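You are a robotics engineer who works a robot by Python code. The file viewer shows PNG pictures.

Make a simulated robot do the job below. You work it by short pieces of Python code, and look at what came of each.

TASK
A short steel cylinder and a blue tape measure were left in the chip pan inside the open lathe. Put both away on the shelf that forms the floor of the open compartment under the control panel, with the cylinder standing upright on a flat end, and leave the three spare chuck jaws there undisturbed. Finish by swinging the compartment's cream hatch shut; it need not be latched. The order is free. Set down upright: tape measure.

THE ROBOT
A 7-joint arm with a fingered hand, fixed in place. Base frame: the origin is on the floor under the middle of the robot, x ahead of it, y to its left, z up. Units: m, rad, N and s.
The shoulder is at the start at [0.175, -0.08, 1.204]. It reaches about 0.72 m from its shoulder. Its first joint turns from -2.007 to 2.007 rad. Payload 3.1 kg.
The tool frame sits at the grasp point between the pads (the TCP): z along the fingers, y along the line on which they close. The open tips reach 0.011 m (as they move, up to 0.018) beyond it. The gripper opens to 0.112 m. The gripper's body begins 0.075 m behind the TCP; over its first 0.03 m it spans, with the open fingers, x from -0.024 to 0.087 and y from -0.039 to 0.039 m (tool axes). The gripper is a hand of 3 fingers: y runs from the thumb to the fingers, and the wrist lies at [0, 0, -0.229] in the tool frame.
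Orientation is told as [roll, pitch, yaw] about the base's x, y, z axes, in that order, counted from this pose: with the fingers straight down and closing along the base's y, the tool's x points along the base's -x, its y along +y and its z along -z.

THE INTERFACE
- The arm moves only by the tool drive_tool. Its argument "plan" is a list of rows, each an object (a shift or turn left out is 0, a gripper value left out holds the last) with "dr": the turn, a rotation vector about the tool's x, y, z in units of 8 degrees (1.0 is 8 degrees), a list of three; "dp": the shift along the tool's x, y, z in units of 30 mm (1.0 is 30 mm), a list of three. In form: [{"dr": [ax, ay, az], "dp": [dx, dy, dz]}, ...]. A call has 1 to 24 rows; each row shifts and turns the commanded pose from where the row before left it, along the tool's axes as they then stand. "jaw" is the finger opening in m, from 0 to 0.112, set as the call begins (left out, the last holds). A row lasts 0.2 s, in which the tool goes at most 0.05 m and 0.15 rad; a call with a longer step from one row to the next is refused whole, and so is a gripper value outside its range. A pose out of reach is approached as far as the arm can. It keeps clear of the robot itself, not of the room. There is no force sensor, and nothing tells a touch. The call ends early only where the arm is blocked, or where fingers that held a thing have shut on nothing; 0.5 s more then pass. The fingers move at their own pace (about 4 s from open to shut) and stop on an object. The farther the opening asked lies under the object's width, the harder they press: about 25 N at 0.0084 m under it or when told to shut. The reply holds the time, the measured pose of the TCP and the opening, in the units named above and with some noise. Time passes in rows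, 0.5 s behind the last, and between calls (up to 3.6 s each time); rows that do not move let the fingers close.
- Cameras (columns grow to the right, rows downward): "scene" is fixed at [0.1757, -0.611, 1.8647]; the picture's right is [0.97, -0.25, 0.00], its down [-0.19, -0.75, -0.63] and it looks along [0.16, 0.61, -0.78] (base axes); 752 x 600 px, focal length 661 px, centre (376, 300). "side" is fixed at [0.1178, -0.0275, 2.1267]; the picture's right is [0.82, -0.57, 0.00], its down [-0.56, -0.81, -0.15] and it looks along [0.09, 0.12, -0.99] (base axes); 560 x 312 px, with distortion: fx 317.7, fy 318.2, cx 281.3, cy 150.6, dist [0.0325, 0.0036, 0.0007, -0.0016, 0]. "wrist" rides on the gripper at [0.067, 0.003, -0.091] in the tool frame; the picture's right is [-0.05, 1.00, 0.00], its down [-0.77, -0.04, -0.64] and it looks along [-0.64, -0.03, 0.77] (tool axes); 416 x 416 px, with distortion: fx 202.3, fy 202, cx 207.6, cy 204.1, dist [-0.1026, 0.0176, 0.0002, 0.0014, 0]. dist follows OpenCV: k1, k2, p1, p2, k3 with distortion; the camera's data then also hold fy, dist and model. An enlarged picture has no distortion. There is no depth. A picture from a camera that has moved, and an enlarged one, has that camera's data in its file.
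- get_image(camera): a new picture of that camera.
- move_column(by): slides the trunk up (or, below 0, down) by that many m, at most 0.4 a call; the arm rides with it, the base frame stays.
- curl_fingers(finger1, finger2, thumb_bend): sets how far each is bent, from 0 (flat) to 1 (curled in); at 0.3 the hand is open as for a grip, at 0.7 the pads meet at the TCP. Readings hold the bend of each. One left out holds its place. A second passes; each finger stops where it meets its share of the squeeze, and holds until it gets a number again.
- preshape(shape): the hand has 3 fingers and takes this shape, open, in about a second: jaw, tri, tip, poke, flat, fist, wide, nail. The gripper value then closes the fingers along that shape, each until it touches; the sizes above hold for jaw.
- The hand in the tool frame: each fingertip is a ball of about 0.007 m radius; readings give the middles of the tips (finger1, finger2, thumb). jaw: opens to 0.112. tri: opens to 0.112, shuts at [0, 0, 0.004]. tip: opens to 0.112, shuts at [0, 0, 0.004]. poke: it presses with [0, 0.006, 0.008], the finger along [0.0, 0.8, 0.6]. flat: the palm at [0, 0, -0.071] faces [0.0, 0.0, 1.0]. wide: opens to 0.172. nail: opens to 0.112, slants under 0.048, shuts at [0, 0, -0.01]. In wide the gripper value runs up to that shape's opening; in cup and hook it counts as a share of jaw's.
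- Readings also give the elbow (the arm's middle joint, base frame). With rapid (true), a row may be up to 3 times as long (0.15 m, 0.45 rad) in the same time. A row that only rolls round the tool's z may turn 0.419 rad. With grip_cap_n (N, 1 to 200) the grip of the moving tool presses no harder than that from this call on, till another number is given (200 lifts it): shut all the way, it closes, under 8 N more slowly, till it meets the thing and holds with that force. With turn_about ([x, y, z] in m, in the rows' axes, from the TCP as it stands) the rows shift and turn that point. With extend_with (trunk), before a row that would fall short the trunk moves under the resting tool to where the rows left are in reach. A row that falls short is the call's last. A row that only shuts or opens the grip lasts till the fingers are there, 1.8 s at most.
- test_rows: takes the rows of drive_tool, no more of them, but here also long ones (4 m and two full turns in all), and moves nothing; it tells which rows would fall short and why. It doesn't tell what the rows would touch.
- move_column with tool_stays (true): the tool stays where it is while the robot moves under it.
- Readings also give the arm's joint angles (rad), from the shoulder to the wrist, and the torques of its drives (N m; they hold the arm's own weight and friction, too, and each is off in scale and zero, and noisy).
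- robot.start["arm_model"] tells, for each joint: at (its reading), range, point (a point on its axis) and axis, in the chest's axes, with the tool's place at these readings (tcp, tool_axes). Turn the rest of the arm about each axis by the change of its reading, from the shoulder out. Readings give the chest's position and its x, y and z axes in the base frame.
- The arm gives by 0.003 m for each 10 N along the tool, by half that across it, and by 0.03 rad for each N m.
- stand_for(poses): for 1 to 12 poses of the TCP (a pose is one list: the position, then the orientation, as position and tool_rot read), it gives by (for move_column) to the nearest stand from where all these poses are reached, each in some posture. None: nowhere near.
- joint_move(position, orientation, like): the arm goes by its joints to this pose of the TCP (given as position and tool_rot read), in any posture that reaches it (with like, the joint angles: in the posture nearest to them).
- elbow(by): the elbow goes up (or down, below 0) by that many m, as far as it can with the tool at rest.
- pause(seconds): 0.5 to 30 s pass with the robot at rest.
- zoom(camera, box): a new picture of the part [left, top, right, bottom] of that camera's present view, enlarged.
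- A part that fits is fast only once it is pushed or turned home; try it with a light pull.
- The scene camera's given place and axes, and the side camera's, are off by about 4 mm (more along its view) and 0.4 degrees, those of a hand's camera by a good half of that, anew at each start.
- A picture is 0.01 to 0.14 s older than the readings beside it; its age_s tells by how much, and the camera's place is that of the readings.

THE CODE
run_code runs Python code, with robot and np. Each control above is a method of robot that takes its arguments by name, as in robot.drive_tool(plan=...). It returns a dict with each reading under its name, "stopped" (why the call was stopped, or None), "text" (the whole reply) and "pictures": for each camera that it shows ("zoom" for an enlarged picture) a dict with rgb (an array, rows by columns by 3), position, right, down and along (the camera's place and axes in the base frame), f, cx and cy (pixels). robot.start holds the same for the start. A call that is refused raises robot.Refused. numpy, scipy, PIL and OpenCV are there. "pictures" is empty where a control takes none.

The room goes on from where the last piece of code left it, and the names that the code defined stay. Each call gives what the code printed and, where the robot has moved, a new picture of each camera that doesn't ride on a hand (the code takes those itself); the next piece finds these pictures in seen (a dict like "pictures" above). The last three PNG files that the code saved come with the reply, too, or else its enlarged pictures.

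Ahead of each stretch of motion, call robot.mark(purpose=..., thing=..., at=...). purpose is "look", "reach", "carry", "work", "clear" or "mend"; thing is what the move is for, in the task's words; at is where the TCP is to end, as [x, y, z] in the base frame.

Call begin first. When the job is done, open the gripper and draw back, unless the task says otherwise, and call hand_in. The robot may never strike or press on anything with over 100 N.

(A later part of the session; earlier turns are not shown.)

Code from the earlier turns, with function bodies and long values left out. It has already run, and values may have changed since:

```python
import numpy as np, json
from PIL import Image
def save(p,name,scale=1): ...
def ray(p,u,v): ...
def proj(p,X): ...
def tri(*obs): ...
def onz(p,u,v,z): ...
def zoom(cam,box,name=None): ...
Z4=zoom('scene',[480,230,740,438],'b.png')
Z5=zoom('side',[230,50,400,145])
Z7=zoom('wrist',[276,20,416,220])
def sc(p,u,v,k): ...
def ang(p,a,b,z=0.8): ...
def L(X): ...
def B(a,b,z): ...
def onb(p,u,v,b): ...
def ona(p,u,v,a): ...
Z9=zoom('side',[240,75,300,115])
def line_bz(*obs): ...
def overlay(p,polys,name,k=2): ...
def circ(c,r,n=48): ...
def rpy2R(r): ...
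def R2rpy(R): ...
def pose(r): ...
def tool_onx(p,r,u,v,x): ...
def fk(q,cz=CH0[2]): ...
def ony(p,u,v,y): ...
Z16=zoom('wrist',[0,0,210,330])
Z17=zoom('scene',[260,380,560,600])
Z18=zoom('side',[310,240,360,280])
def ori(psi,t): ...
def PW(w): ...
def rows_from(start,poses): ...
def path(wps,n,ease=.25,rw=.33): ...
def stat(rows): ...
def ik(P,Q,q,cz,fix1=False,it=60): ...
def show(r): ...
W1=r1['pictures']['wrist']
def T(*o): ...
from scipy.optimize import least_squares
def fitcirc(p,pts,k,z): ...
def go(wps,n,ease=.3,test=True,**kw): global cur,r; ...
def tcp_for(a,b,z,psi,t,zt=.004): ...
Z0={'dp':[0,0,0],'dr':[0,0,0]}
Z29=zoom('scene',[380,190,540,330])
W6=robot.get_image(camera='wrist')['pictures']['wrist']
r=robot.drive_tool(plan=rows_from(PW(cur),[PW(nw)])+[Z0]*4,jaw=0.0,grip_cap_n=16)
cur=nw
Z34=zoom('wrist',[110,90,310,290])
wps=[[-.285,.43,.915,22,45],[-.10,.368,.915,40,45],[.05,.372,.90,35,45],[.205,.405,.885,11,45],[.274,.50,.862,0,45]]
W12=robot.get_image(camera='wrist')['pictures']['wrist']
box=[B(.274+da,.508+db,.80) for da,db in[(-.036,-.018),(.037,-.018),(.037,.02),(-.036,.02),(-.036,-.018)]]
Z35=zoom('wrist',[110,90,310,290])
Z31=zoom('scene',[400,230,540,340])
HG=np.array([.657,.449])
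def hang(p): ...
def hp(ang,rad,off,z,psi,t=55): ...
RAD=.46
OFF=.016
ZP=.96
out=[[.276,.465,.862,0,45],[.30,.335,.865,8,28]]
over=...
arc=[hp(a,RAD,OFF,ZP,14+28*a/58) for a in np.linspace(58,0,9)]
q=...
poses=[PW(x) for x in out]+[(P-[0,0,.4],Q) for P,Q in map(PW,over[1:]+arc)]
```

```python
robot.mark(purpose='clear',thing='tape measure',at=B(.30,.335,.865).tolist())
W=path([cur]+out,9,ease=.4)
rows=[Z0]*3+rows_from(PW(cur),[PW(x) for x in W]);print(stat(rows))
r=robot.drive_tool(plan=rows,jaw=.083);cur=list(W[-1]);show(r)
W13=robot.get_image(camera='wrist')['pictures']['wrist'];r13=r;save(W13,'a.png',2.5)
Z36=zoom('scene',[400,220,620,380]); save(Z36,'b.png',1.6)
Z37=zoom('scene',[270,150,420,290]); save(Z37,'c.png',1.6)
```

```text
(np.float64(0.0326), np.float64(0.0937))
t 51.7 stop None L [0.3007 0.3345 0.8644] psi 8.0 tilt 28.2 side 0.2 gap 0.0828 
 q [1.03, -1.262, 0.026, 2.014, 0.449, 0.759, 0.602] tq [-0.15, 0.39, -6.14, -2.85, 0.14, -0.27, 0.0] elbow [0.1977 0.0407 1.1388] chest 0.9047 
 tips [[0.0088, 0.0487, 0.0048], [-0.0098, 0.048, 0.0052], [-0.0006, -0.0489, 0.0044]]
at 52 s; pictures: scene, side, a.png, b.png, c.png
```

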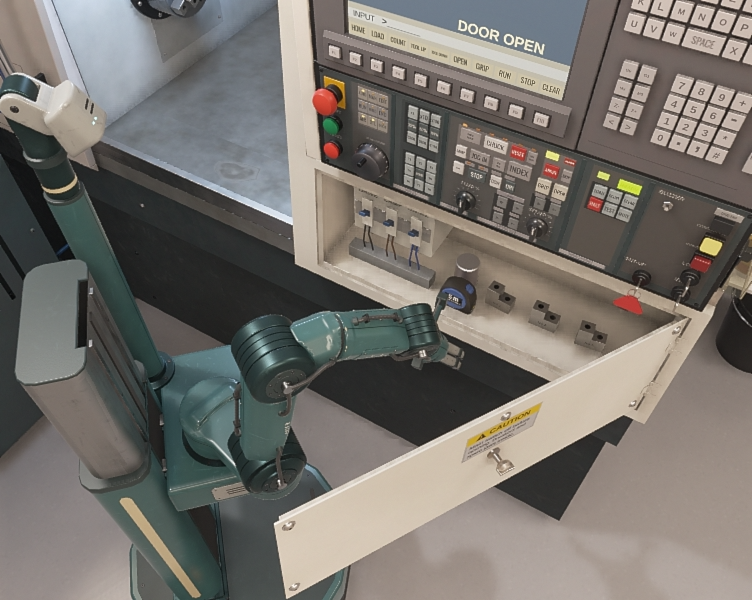

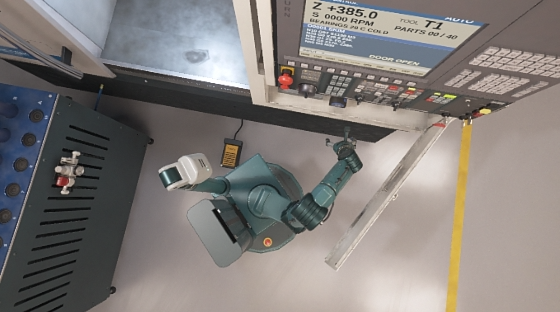

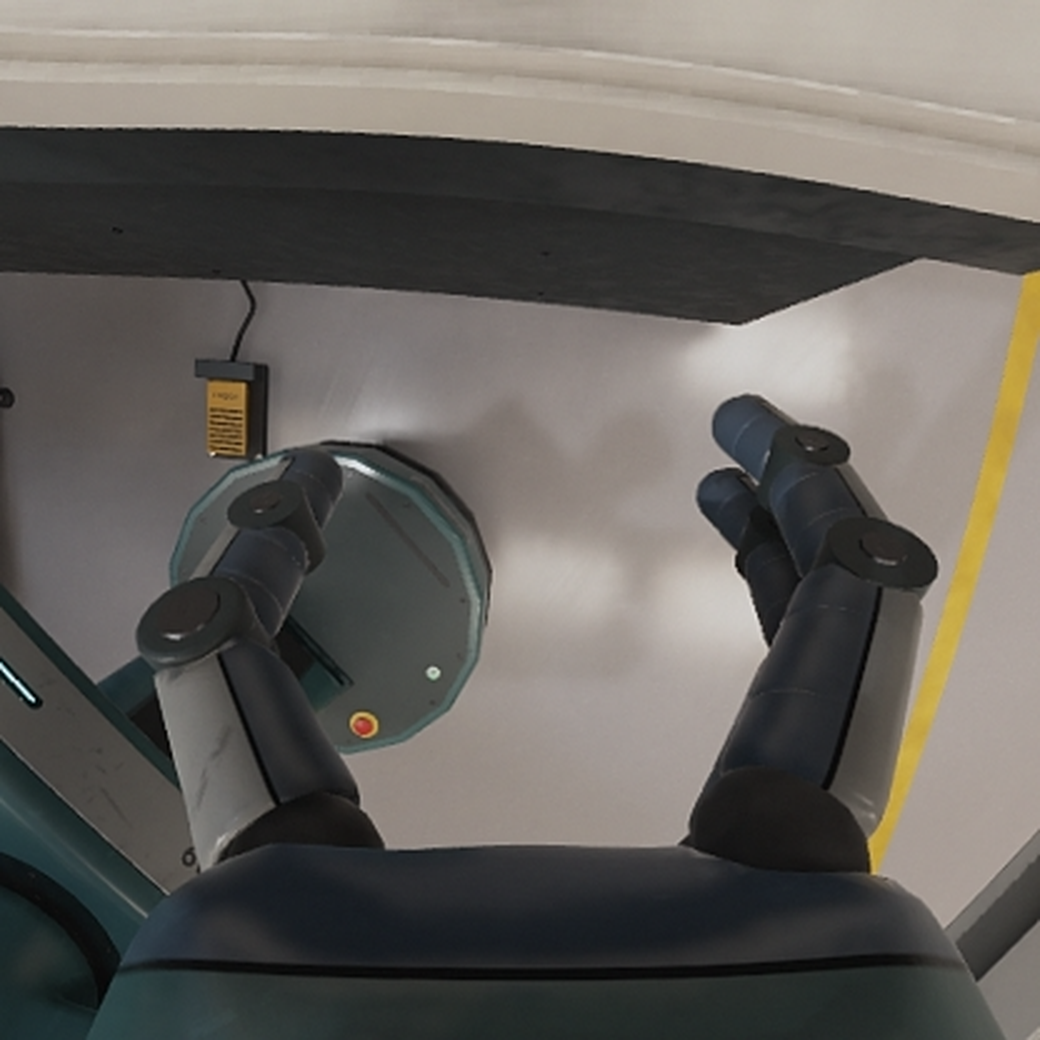

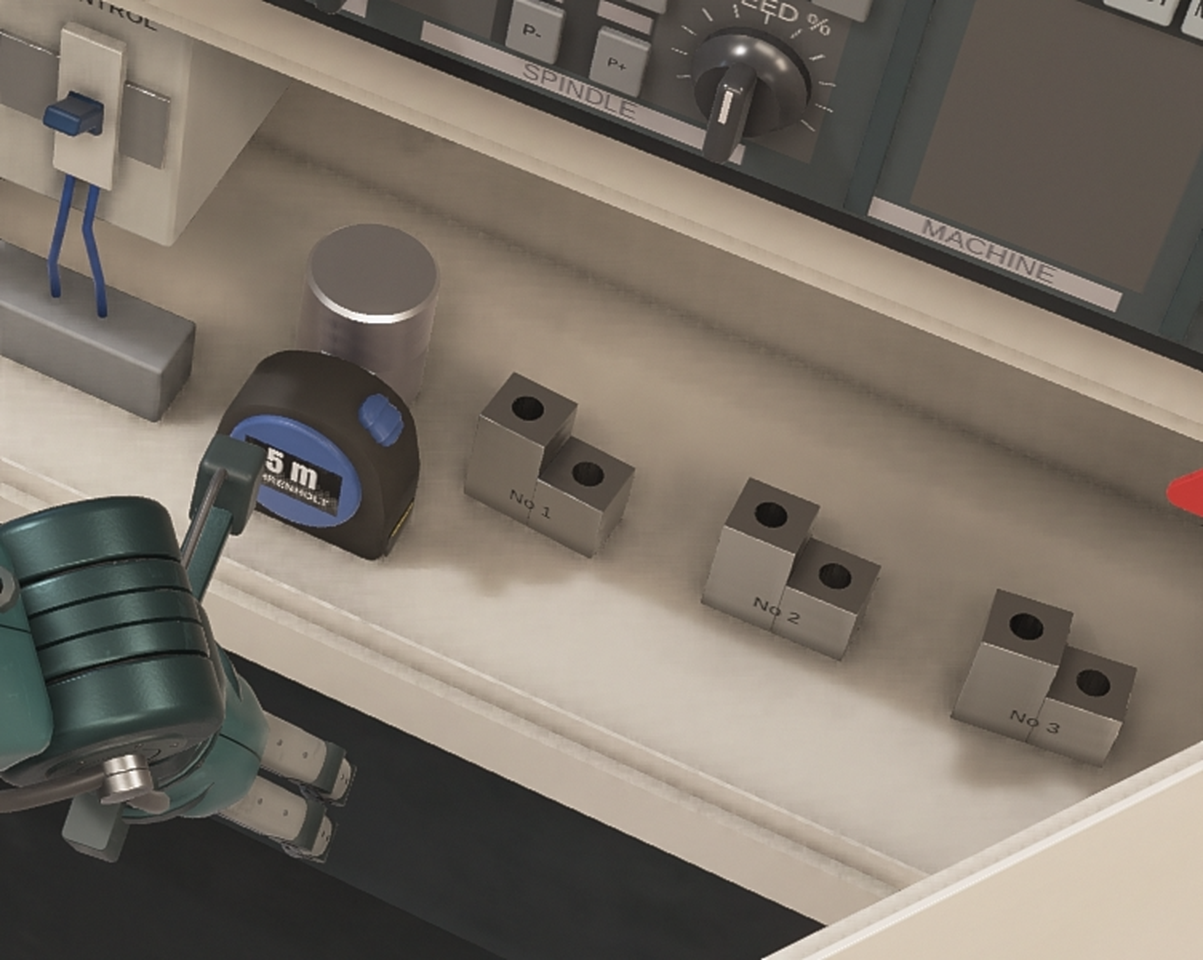

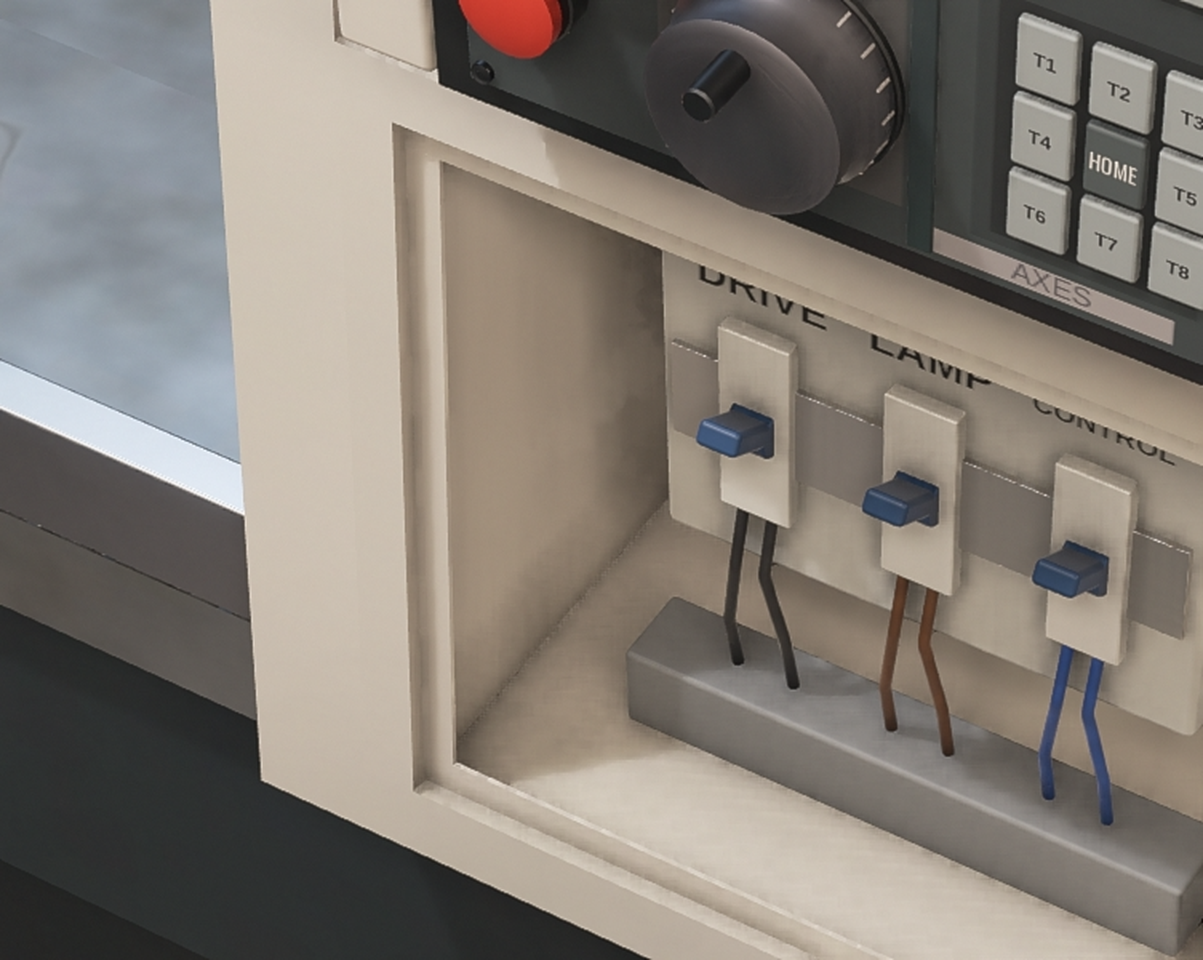

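```python
print('recess tl',T(sc(Z37,393,122,1.6),sc(Z9,459,40,2)),'bl',T(sc(Z37,413,792,1.6),sc(Z9,496,449,2)))
print('on a',ona(*sc(Z37,393,122,1.6),-.036),ona(*sc(Z37,413,792,1.6),-.036),ona(*sc(Z9,459,40,2),-.034),ona(*sc(Z9,496,449,2),-.034))
print('sill front top',line_bz(sc(W13,520,80,2.5),sc(W6,420,620,2.5)),'cream bottom',line_bz(sc(W13,520,141,2.5),sc(Z7,444,402,2.5),sc(W6,420,620,2.5)),'lip',line_bz(sc(W13,520,43,2.5),sc(W6,420,597,2.5)))
def hatch_pt(x,ang,rad,h,off=0):
    a0,b0,tau=x[:3];A=np.radians(ang);ax=np.array([0,np.sin(tau),np.cos(tau)]);e1=np.array([-1.,0,0]);e2=np.array([0,-np.cos(tau),np.sin(tau)])
    d=np.cos(A)*e1+np.sin(A)*e2;n=-np.sin(A)*e1+np.cos(A)*e2
    return np.array([a0,b0,.8])+h*ax+rad*d+off*n
def pres(o,X):
    c,d=ray(*o);v=B(*X)-c;return v-(v@d)*d
def lres(o,X,Y):
    c,d=ray(*o);X=B(*X);Y=B(*Y);n=np.cross(d,Y-X);return [(X-c)@n/np.linalg.norm(n)]
def res(x):
    ang,h0,h1,Ln=x[3:7];o=[];P=lambda rad,h,off=0:hatch_pt(x,ang,rad,h,off)
    o+=list(pres(sc(Z17,59,659,1.6),P(Ln,h1)+x[7:10]))+list(pres(sc(Z17,107,954,1.6),P(Ln,h0)+x[7:10]))
    o+=list(pres(sc(Z18,586,493,2),P(Ln,h1)+x[10:13]))+list(pres(sc(Z18,391,342,2),P(Ln,h0,-.003)+x[10:13]))
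    o+=lres((Z4,400,356),P(0,h1)+x[7:10],P(Ln,h1)+x[7:10])+lres(sc(Z17,1160,380,1.6),P(0,h0)+x[7:10],P(Ln,h0)+x[7:10])
    for ob in[sc(Z16,0,487,2.5),sc(Z16,300,722,2.5)]: o+=lres(ob,P(0,h1),P(Ln,h1))
    C=lambda rad,h:hatch_pt(x,0,rad,h)
    o+=list(pres(sc(Z37,393,122,1.6),C(x[13],h1+.004)+x[7:10]))+list(pres(sc(Z37,413,792,1.6),C(x[13],h0-.004)+x[7:10]))
    o+=list(pres(sc(Z9,459,40,2),C(x[13],h1+.004)+x[10:13]))+list(pres(sc(Z9,496,449,2),C(x[13],h0-.004)+x[10:13]))
    o+=lres(sc(W13,520,80,2.5),C(0,h0-.004),C(1,h0-.004))+lres(sc(W6,420,620,2.5),C(0,-.03),C(1,-.03))
    for u,v in[(573,315),(480,472)]: o+=lres((Z4,u,v),C(0,0)+x[7:10],C(0,.3)+x[7:10])
    return np.r_[o,.2*x[7:13]]
f=least_squares(res,[.657,.45,.06,58,0,.26,.68,0,0,0,0,0,0,.69]);HX=f.x;print(HX.round(4),np.abs(f.fun).max())
print('tip top',hatch_pt(HX,HX[3],HX[6],HX[5]),'push open',hatch_pt(HX,HX[3],.46,.155),'closed',hatch_pt(HX,0,.46,.155))
```

```text
recess tl (array([-0.0349,  0.4658,  1.0636]), [0.0015, 0.0015]) bl (array([-0.0362,  0.448 ,  0.8086]), [0.0025, 0.0025])
on a [-0.036   0.465   1.0631] [-0.036   0.4437  0.8117] [-0.034   0.4674  1.0625] [-0.034   0.4483  0.8144]
sill front top (array([0.4515, 0.8088]), array([-0.,  0.])) cream bottom (array([0.448, 0.777]), array([-0.0006,  0.0006, -0.    ])) lip (array([0.4602, 0.8127]), array([-0., -0.]))
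[ 6.50800e-01  4.50000e-01  7.61000e-02  5.99031e+01  1.29000e-02
  2.57000e-01  6.84600e-01  4.00000e-03 -6.70000e-03  4.60000e-03
  2.90000e-03 -1.00000e-04 -3.90000e-03  6.89100e-01] 0.0015577573068258567
tip top [ 0.30750736 -0.1209843   1.10131875] push open [0.42012669 0.06499694 0.98481753] closed [0.19080029 0.46182641 0.95455112]
at 52 s; pictures: none, as the robot has not moved
```

```python
print('feed tip',T(sc(Z29,604,160,1.6),sc(Z5,843,358,2)))
def hp(ang,off,rad=.46,h=.155,t=50): return list(hatch_pt(HX,ang,rad,h,off))+[14+30*ang/60,t]
pre=hp(60,.016+.025);print(np.round(pre,3))
robot.mark(purpose='reach',thing='cream hatch',at=B(*pre[:3]).tolist())
z0=r['position'][2]
r=robot.move_column(by=.4);show(r)
cur=list(L(r['position']))+cur[3:]
wps=[[.375,.135,1.175,24,28],[.452,.02,1.135,38,34],[.468,.015,1.045,43,45],pre]
W=path([cur]+wps,18,ease=.3);rows=rows_from(PW(cur),[PW(x) for x in W]);print(stat(rows));print(robot.test_rows(plan=rows)['text'])
O=hatch_pt(HX,60,0,0);nn=hatch_pt(HX,60,0,0,1)-O;axh=hatch_pt(HX,60,0,1)-O
for wv in W:
    P,Q=PW(wv);print([(round((L(P+Q@t)-O)@nn,3).item(),round((L(P+Q@t)-O)@axh-HX[5],3).item()) for t in([0,0,.011],[.0875,0,-.1])])
print(robot.test_rows(plan=rows_from(PW(cur),[PW(x) for x in list(W[1::2])+[hp(a,.016) for a in np.linspace(60,0,13)]]))['text'])
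```

```text
feed tip (array([0.2876, 0.3972, 1.1589]), [0.0007, 0.0007])
[4.56e-01 4.40e-02 9.86e-01 4.40e+01 5.00e+01]
t 56.9 stop None L [0.3007 0.3342 1.2638] psi 7.9 tilt 28.2 side 0.2 gap 0.0828 
 q [1.052, -1.285, 0.037, 2.005, 0.449, 0.757, 0.602] tq [-0.22, 0.82, -6.78, -2.99, 0.16, -0.14, -0.02] elbow [0.1995 0.0396 1.5413] chest 1.3048 
 tips [[0.0088, 0.0487, 0.0048], [-0.0098, 0.048, 0.0052], [-0.0006, -0.0489, 0.0044]]
(np.float64(0.04), np.float64(0.1048))
every row is in reach
fingertips at the last pose, as now bent (base frame): [[0.402, -0.282, 0.991], [0.402, -0.295, 0.976], [0.305, -0.287, 0.984]]
[(-0.227, 0.184), (-0.238, 0.324)]
[(-0.219, 0.177), (-0.229, 0.317)]
[(-0.205, 0.166), (-0.216, 0.306)]
[(-0.186, 0.152), (-0.198, 0.293)]
[(-0.162, 0.135), (-0.174, 0.276)]
[(-0.133, 0.117), (-0.147, 0.258)]
[(-0.104, 0.1), (-0.118, 0.241)]
[(-0.074, 0.084), (-0.088, 0.225)]
[(-0.041, 0.072), (-0.056, 0.212)]
[(-0.007, 0.062), (-0.02, 0.203)]
[(0.027, 0.051), (0.018, 0.192)]
[(0.053, 0.025), (0.052, 0.166)]
[(0.059, -0.014), (0.069, 0.127)]
[(0.06, -0.049), (0.081, 0.09)]
[(0.054, -0.076), (0.081, 0.062)]
[(0.044, -0.093), (0.074, 0.044)]
[(0.037, -0.104), (0.069, 0.033)]
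[(0.033, -0.109), (0.066, 0.028)]
every row is in reach
fingertips at the last pose, as now bent (base frame): [[0.498, 0.165, 0.961], [0.492, 0.154, 0.946], [0.412, 0.209, 0.954]]
at 57 s; pictures: scene, side
```

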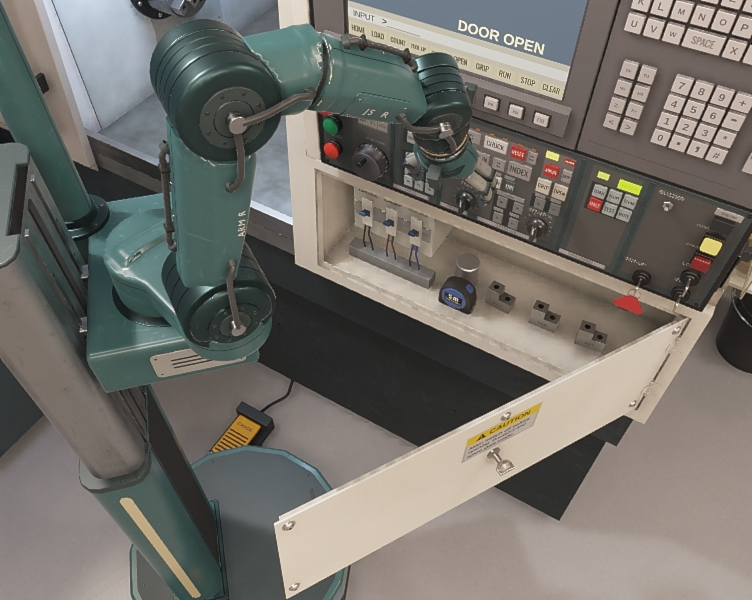

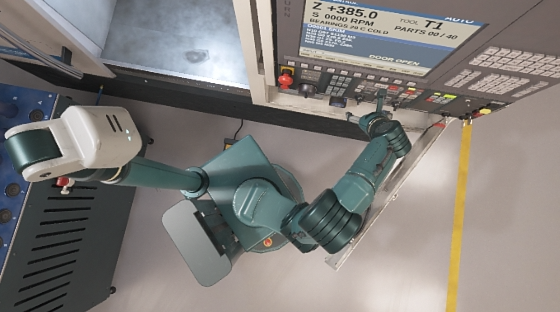

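```python
go(wps,18,ease=.3,jaw=.014)
W14=robot.get_image(camera='wrist')['pictures']['wrist'];r14=r
def outline(ang): 
    c=[(0,HX[4]),(HX[6],HX[4]),(HX[6],HX[5]),(0,HX[5]),(0,HX[4])]
    return [B(*hatch_pt(HX,ang,*(np.array(a)*(1-t)+np.array(b)*t))) for a,b in zip(c,c[1:]) for t in np.linspace(0,1,20)]
overlay(W14,[[B(*hatch_pt(HX,60,x,HX[5])) for x in np.linspace(.40,.52,20)],[B(*hatch_pt(HX,60,x,HX[4])) for x in np.linspace(.2,.68,20)]],'a.png',2.5)
Z38=zoom('scene',[60,280,340,504]); save(Z38,'b.png',1.5)
Z39=zoom('side',[230,100,490,280]); overlay(Z39,[outline(60)],'c.png',2.5)
```

```text
step (np.float64(0.04), np.float64(0.1048))
t 61.0 stop None L [0.4576 0.043  0.9861] psi 43.9 tilt 49.7 side 0.1 gap 0.0132 
 q [1.278, -0.351, 1.536, 0.864, 0.49, 1.501, -1.143] tq [0.21, -0.07, -13.43, -1.54, 0.25, 0.46, -0.06] elbow [ 0.3989 -0.0556  1.2777] chest 1.3043 
 tips [[0.0105, 0.0131, 0.0053], [-0.01, 0.0128, 0.0056], [-0.0001, -0.0144, 0.003]]
at 61 s; pictures: scene, side, a.png, b.png, c.png
```

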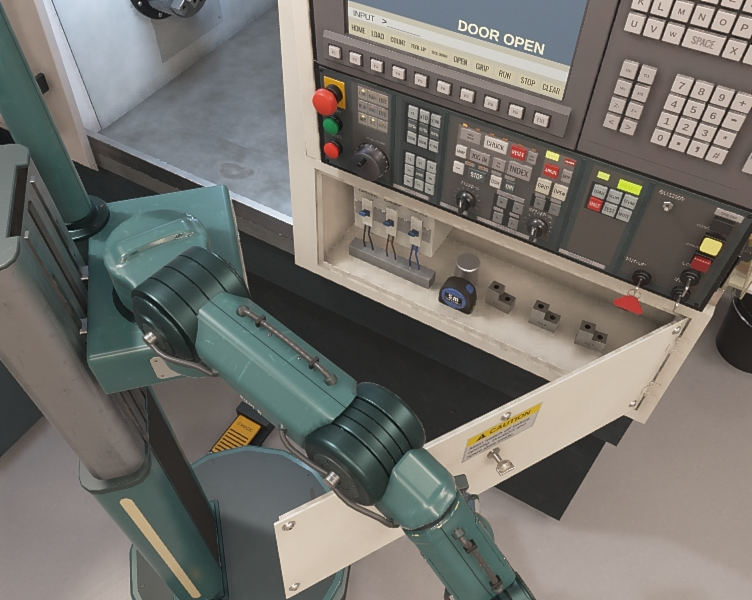

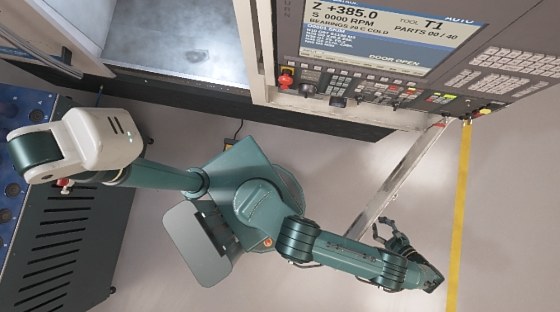

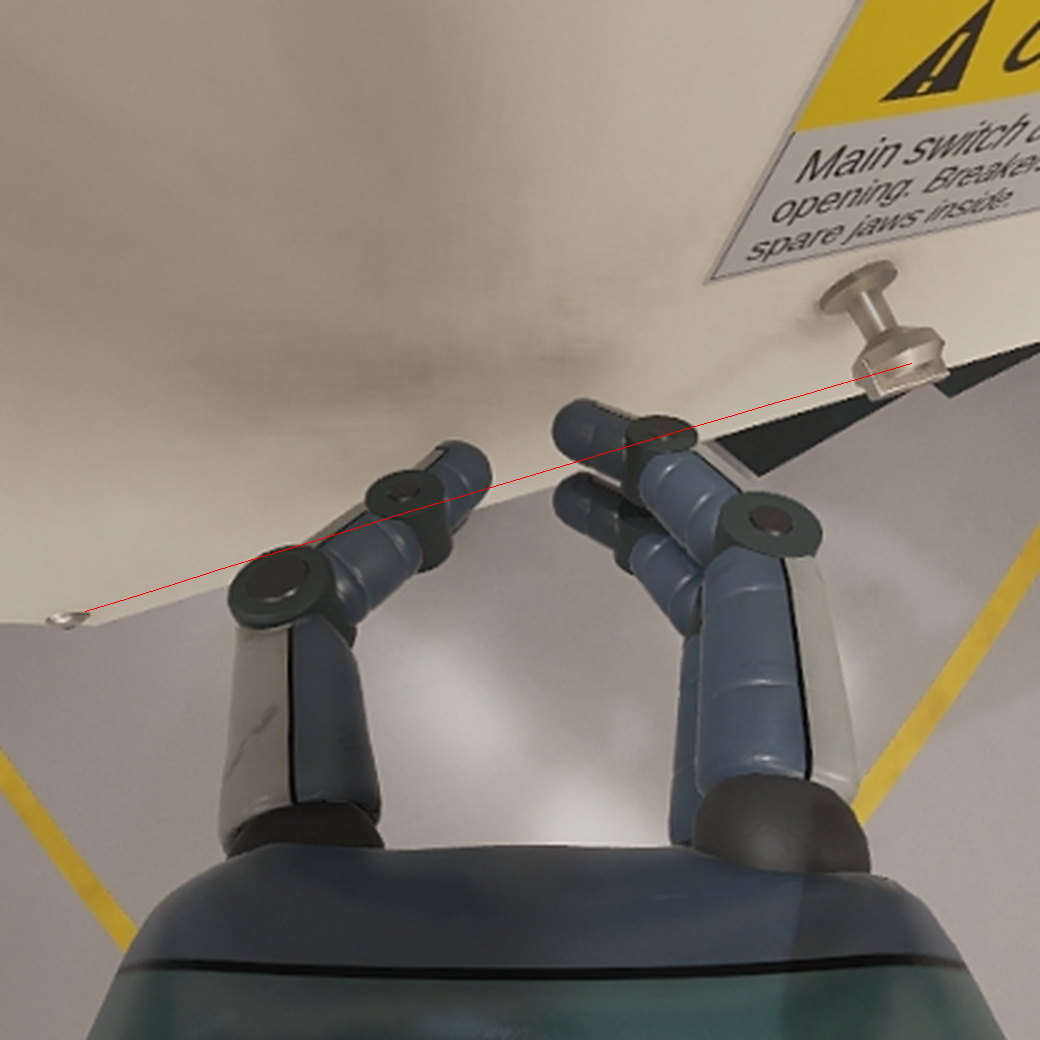

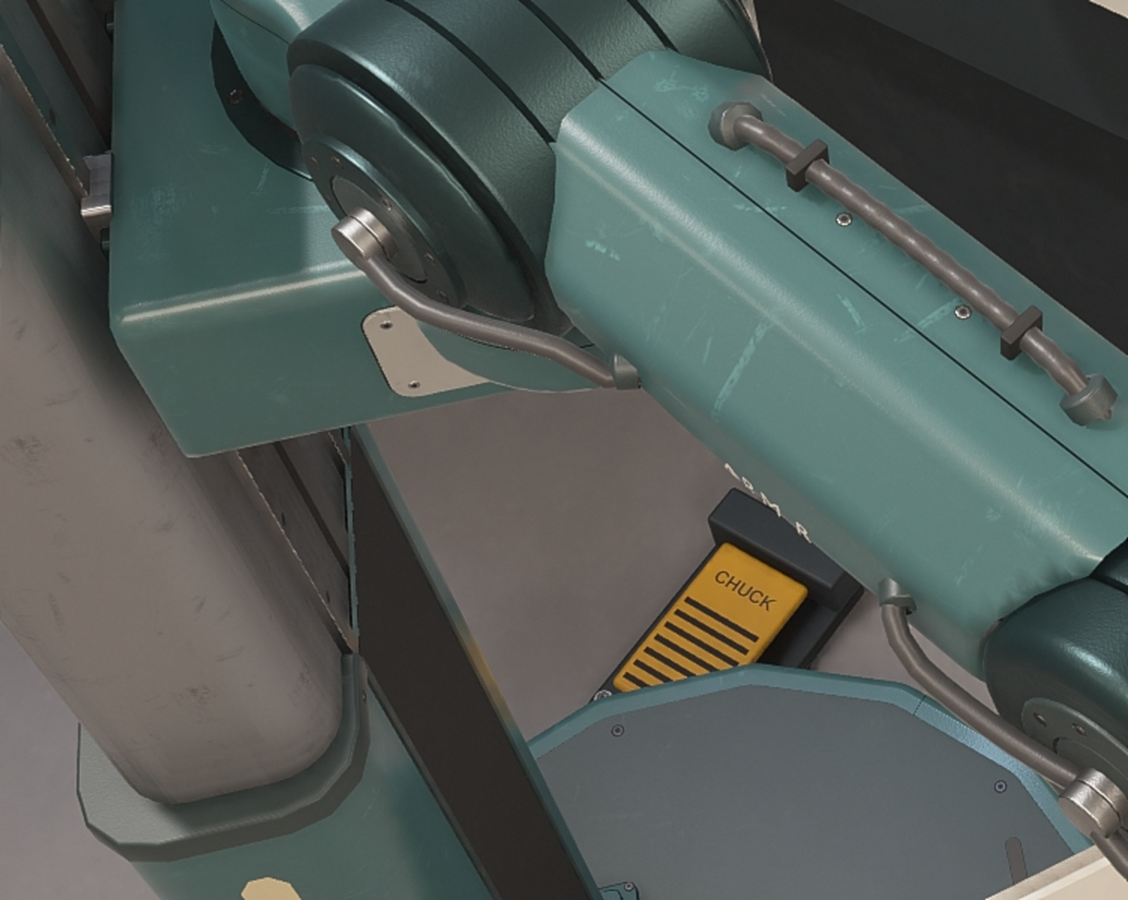

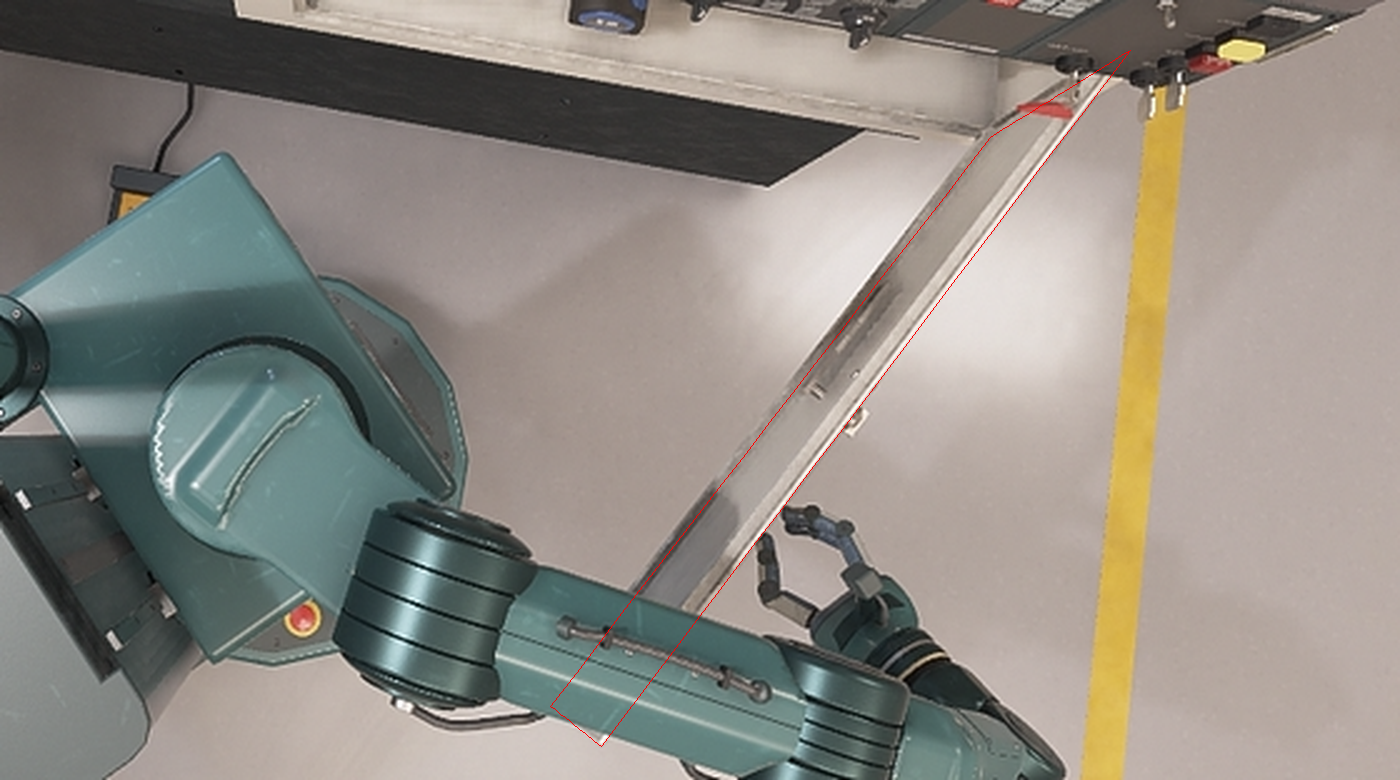

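```python
robot.mark(purpose='work',thing='cream hatch',at=B(*hp(0,.016)[:3]).tolist())
go([hp(a,.016) for a in np.linspace(60,3,12)],24,ease=.33)
W15=robot.get_image(camera='wrist')['pictures']['wrist'];r15=r;save(W15,'a.png',2.5)
Z40=zoom('side',[240,75,300,115]); save(Z40,'b.png',2)
Z41=zoom('scene',[270,150,720,450]); save(Z41,'c.png',1.6)
```

```text
step (np.float64(0.0279), np.float64(0.0303))
t 66.7 stop None L [0.193  0.4236 0.9571] psi 15.3 tilt 50.1 side 0.1 gap 0.0132 
 q [1.056, -1.6, 1.299, 1.902, 2.658, 0.927, -1.611] tq [0.06, 0.09, -11.74, -0.55, -0.04, 0.6, -0.04] elbow [0.2331 0.2336 1.3334] chest 1.3034 
 tips [[0.0102, 0.0142, 0.004], [-0.01, 0.0128, 0.0056], [0.0005, -0.0153, 0.0041]]
at 67 s; pictures: scene, side, a.png, b.png, c.png
```

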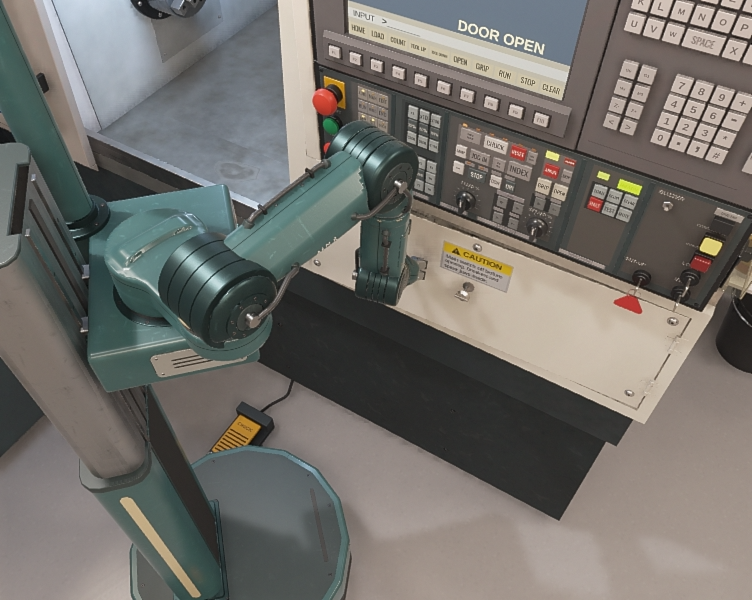

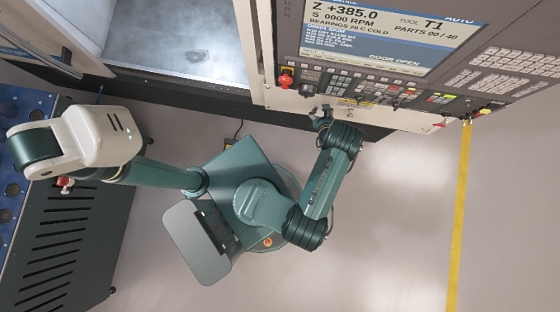

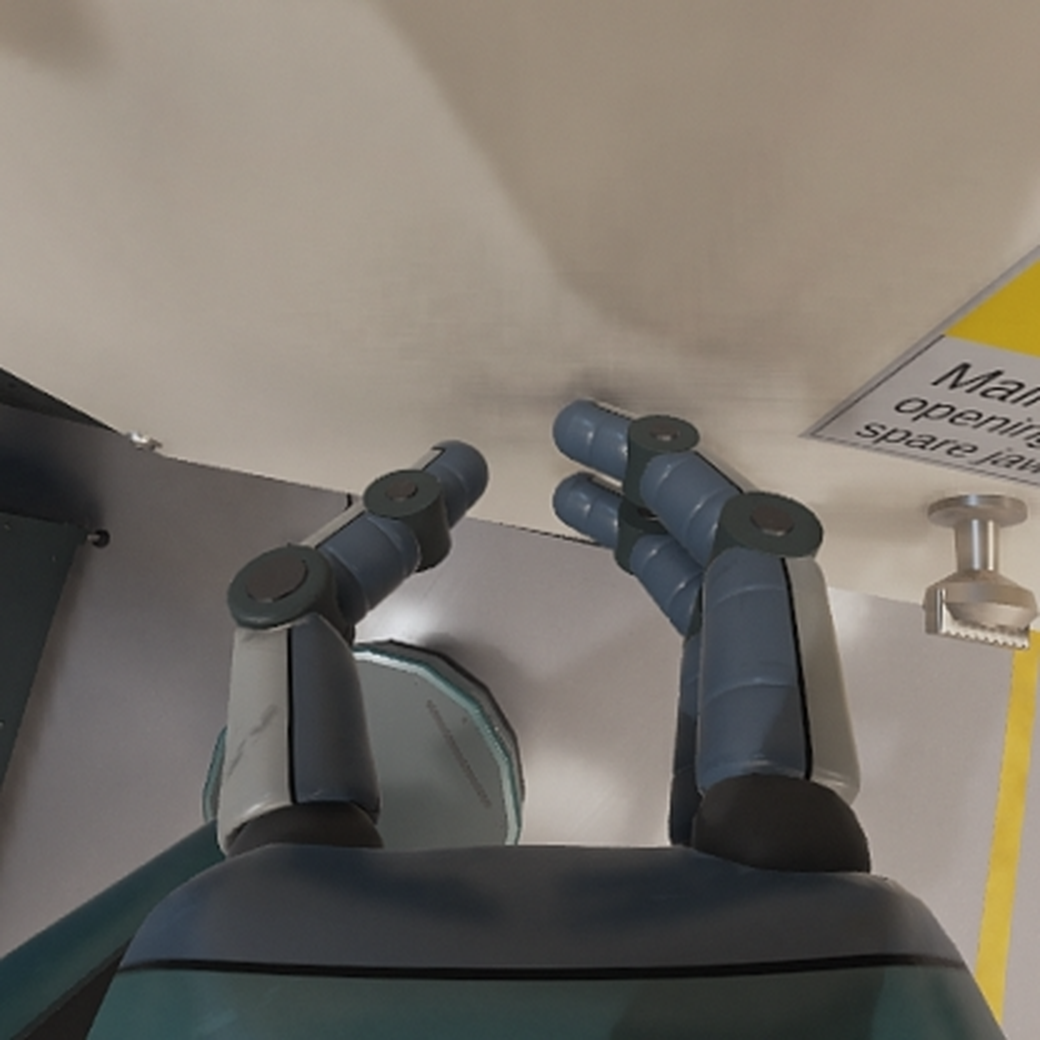

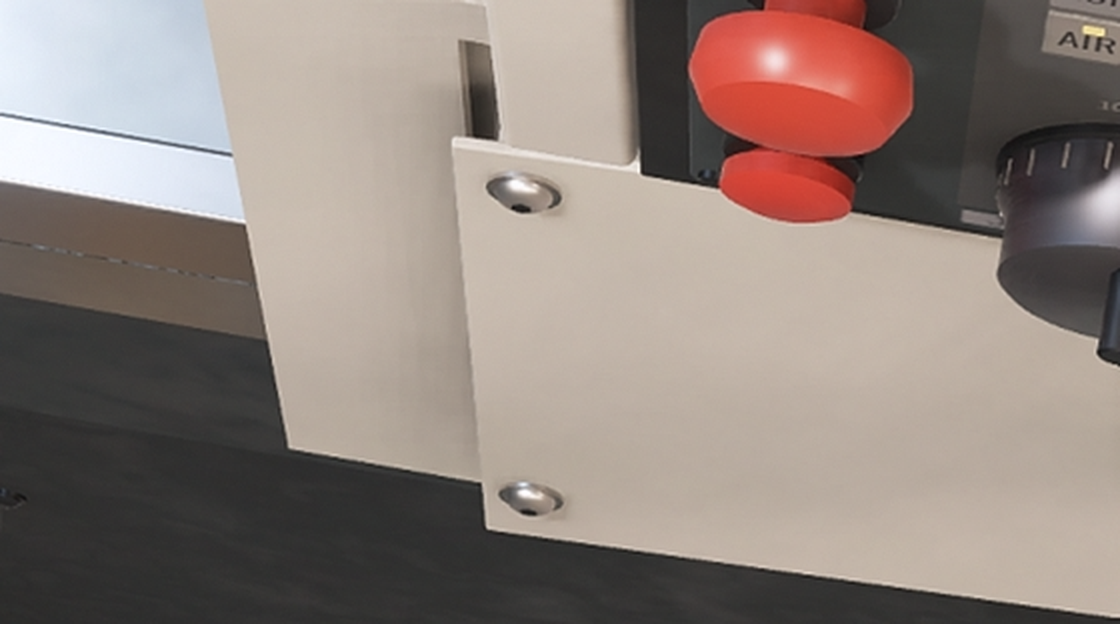

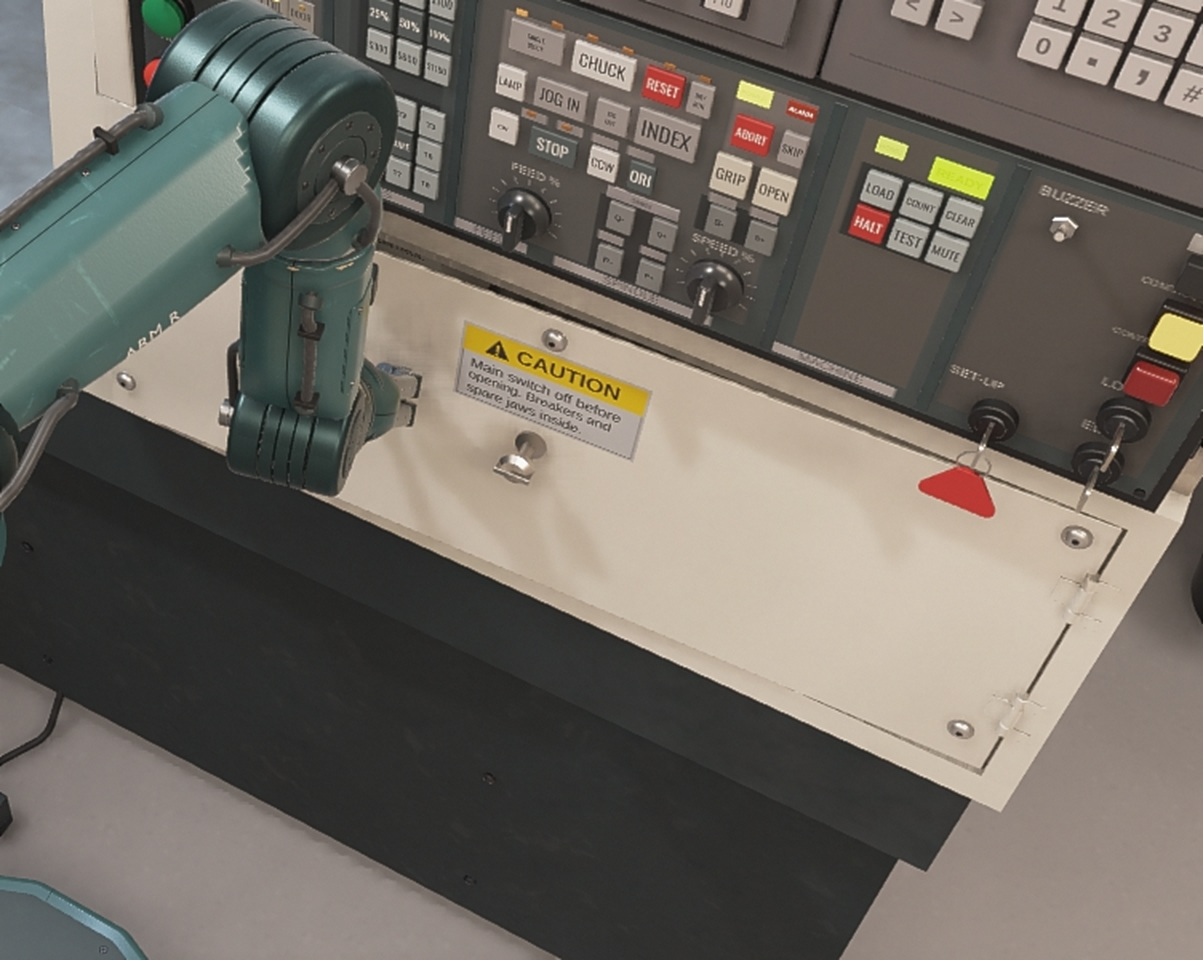

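```python
def ang_left(Z,top,bot):
    g=lambda a:np.r_[pres(sc(Z,*top,2),hatch_pt(HX,a[0],a[1],HX[5])+HX[10:13]),pres(sc(Z,*bot,2),hatch_pt(HX,a[0],a[1],HX[4])+HX[10:13])]
    return least_squares(g,[2,.68]).x
al=ang_left(Z40,(453,147),(486,529));print(al)
rem=min(al[0],3.0)
go([hp(3-rem,.016)],6,ease=.5)
Z40=zoom('side',[240,75,300,115]); save(Z40,'b.png',2)
Z41=zoom('scene',[270,150,720,450]); save(Z41,'c.png',1.6)
```

```text
[2.0261013  0.68642224]
step (np.float64(0.0043), np.float64(0.0046))
t 68.4 stop None L [0.192  0.4393 0.9563] psi 14.4 tilt 49.9 side 0.0 gap 0.0132 
 q [1.016, -1.588, 1.309, 1.857, 2.688, 0.894, -1.587] tq [-0.1, 0.14, -11.49, -0.65, 0.04, 0.56, -0.04] elbow [0.2271 0.2403 1.3321] chest 1.3034 
 tips [[0.0093, 0.0128, 0.0047], [-0.01, 0.0128, 0.0056], [0.0005, -0.0153, 0.0041]]
at 68 s; pictures: scene, side, b.png, c.png
```

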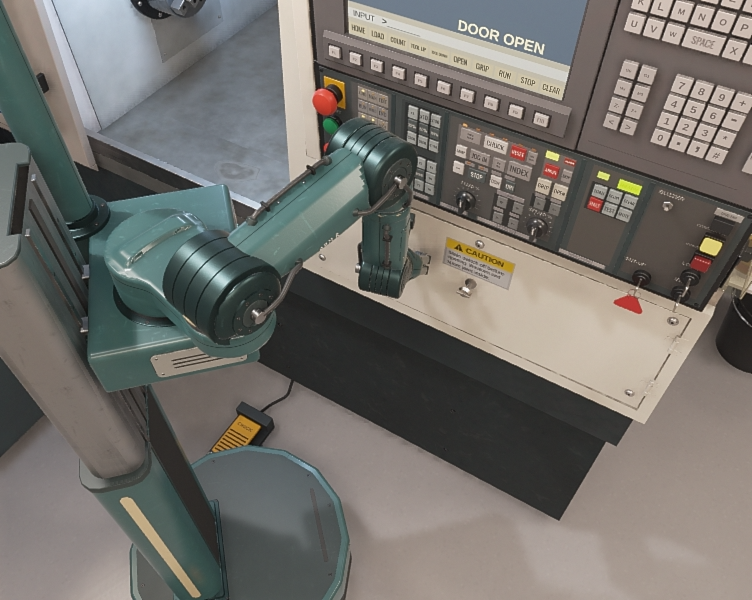

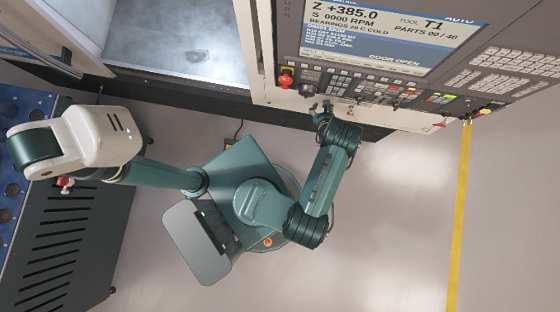

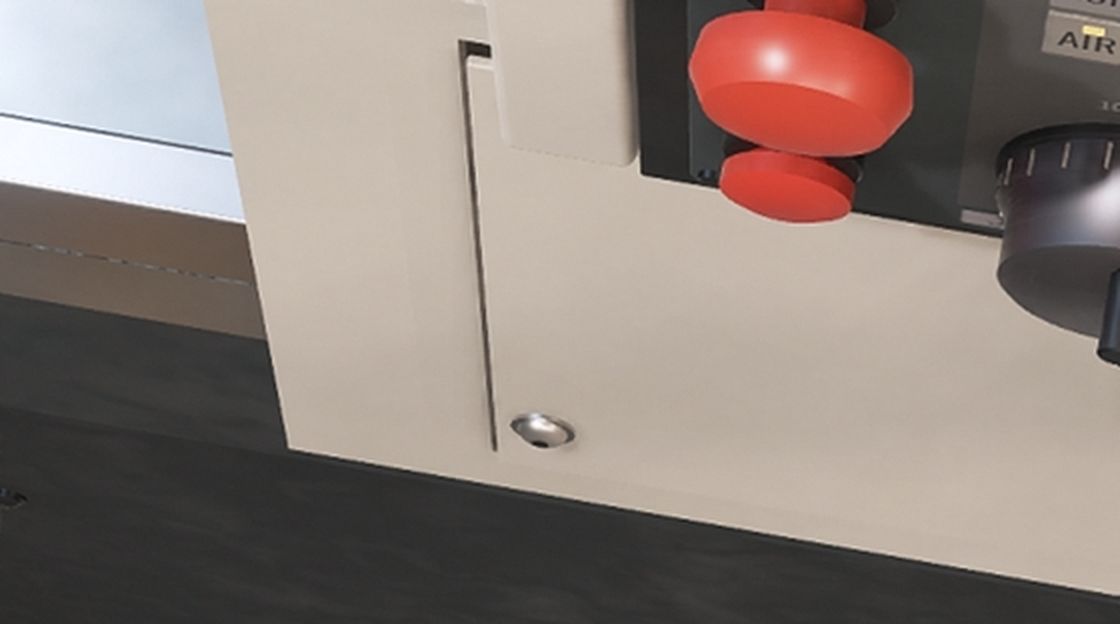

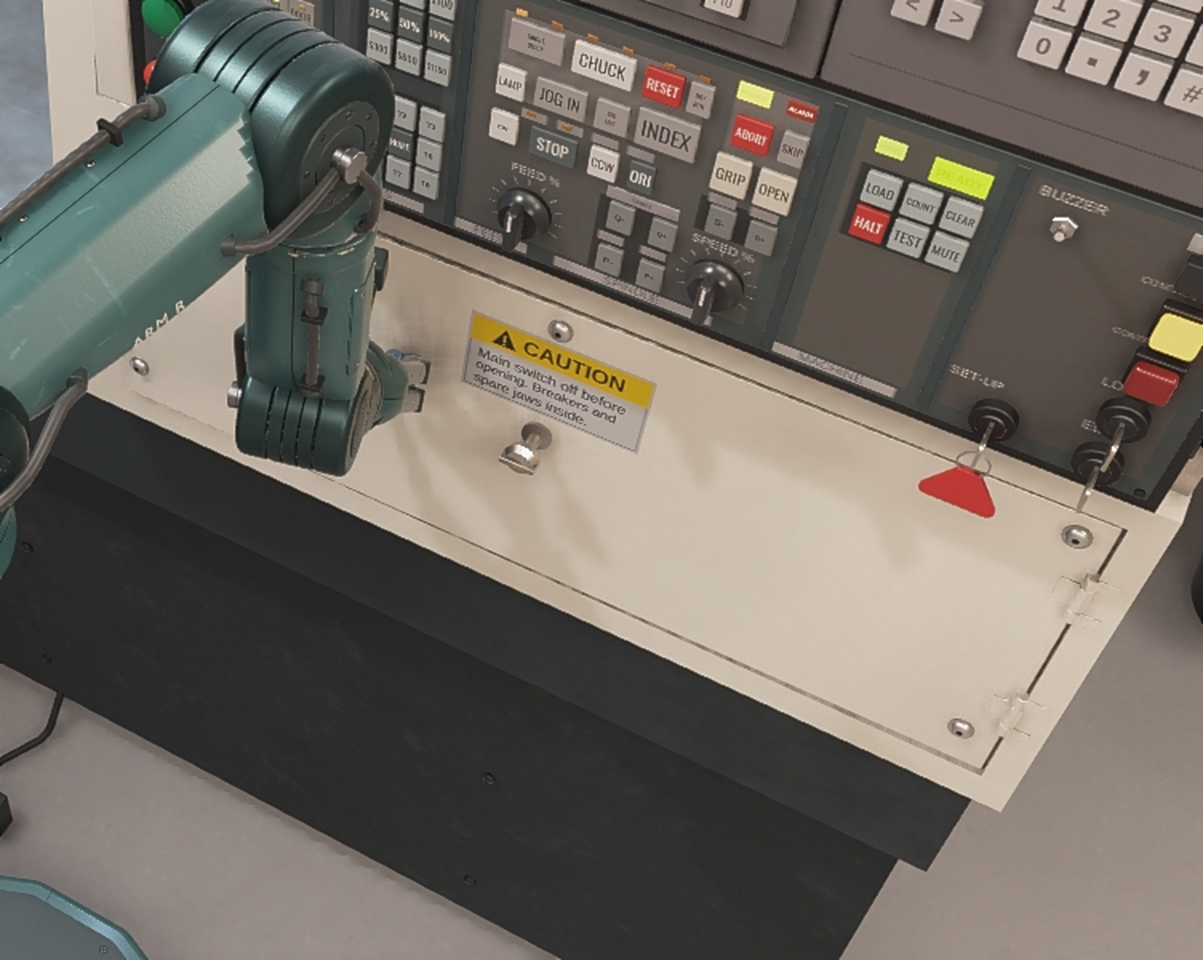

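```python
go([hp(3-rem-.58,.016)],3,ease=.5)
Z40=zoom('side',[240,75,300,115]); save(Z40,'b.png',2)
Z41=zoom('scene',[270,150,720,450]); save(Z41,'c.png',1.6)
```

```text
step (np.float64(0.0024), np.float64(0.0026))
t 69.2 stop None L [0.1917 0.4434 0.9558] psi 14.3 tilt 49.8 side 0.0 gap 0.0132 
 q [1.005, -1.581, 1.311, 1.847, 2.688, 0.883, -1.58] tq [-0.3, 0.42, -12.29, -0.63, -0.02, 0.54, -0.01] elbow [0.2263 0.2395 1.3299] chest 1.3034 
 tips [[0.0093, 0.0128, 0.0047], [-0.01, 0.0128, 0.0056], [0.0005, -0.0153, 0.0041]]
at 69 s; pictures: scene, side, b.png, c.png
```

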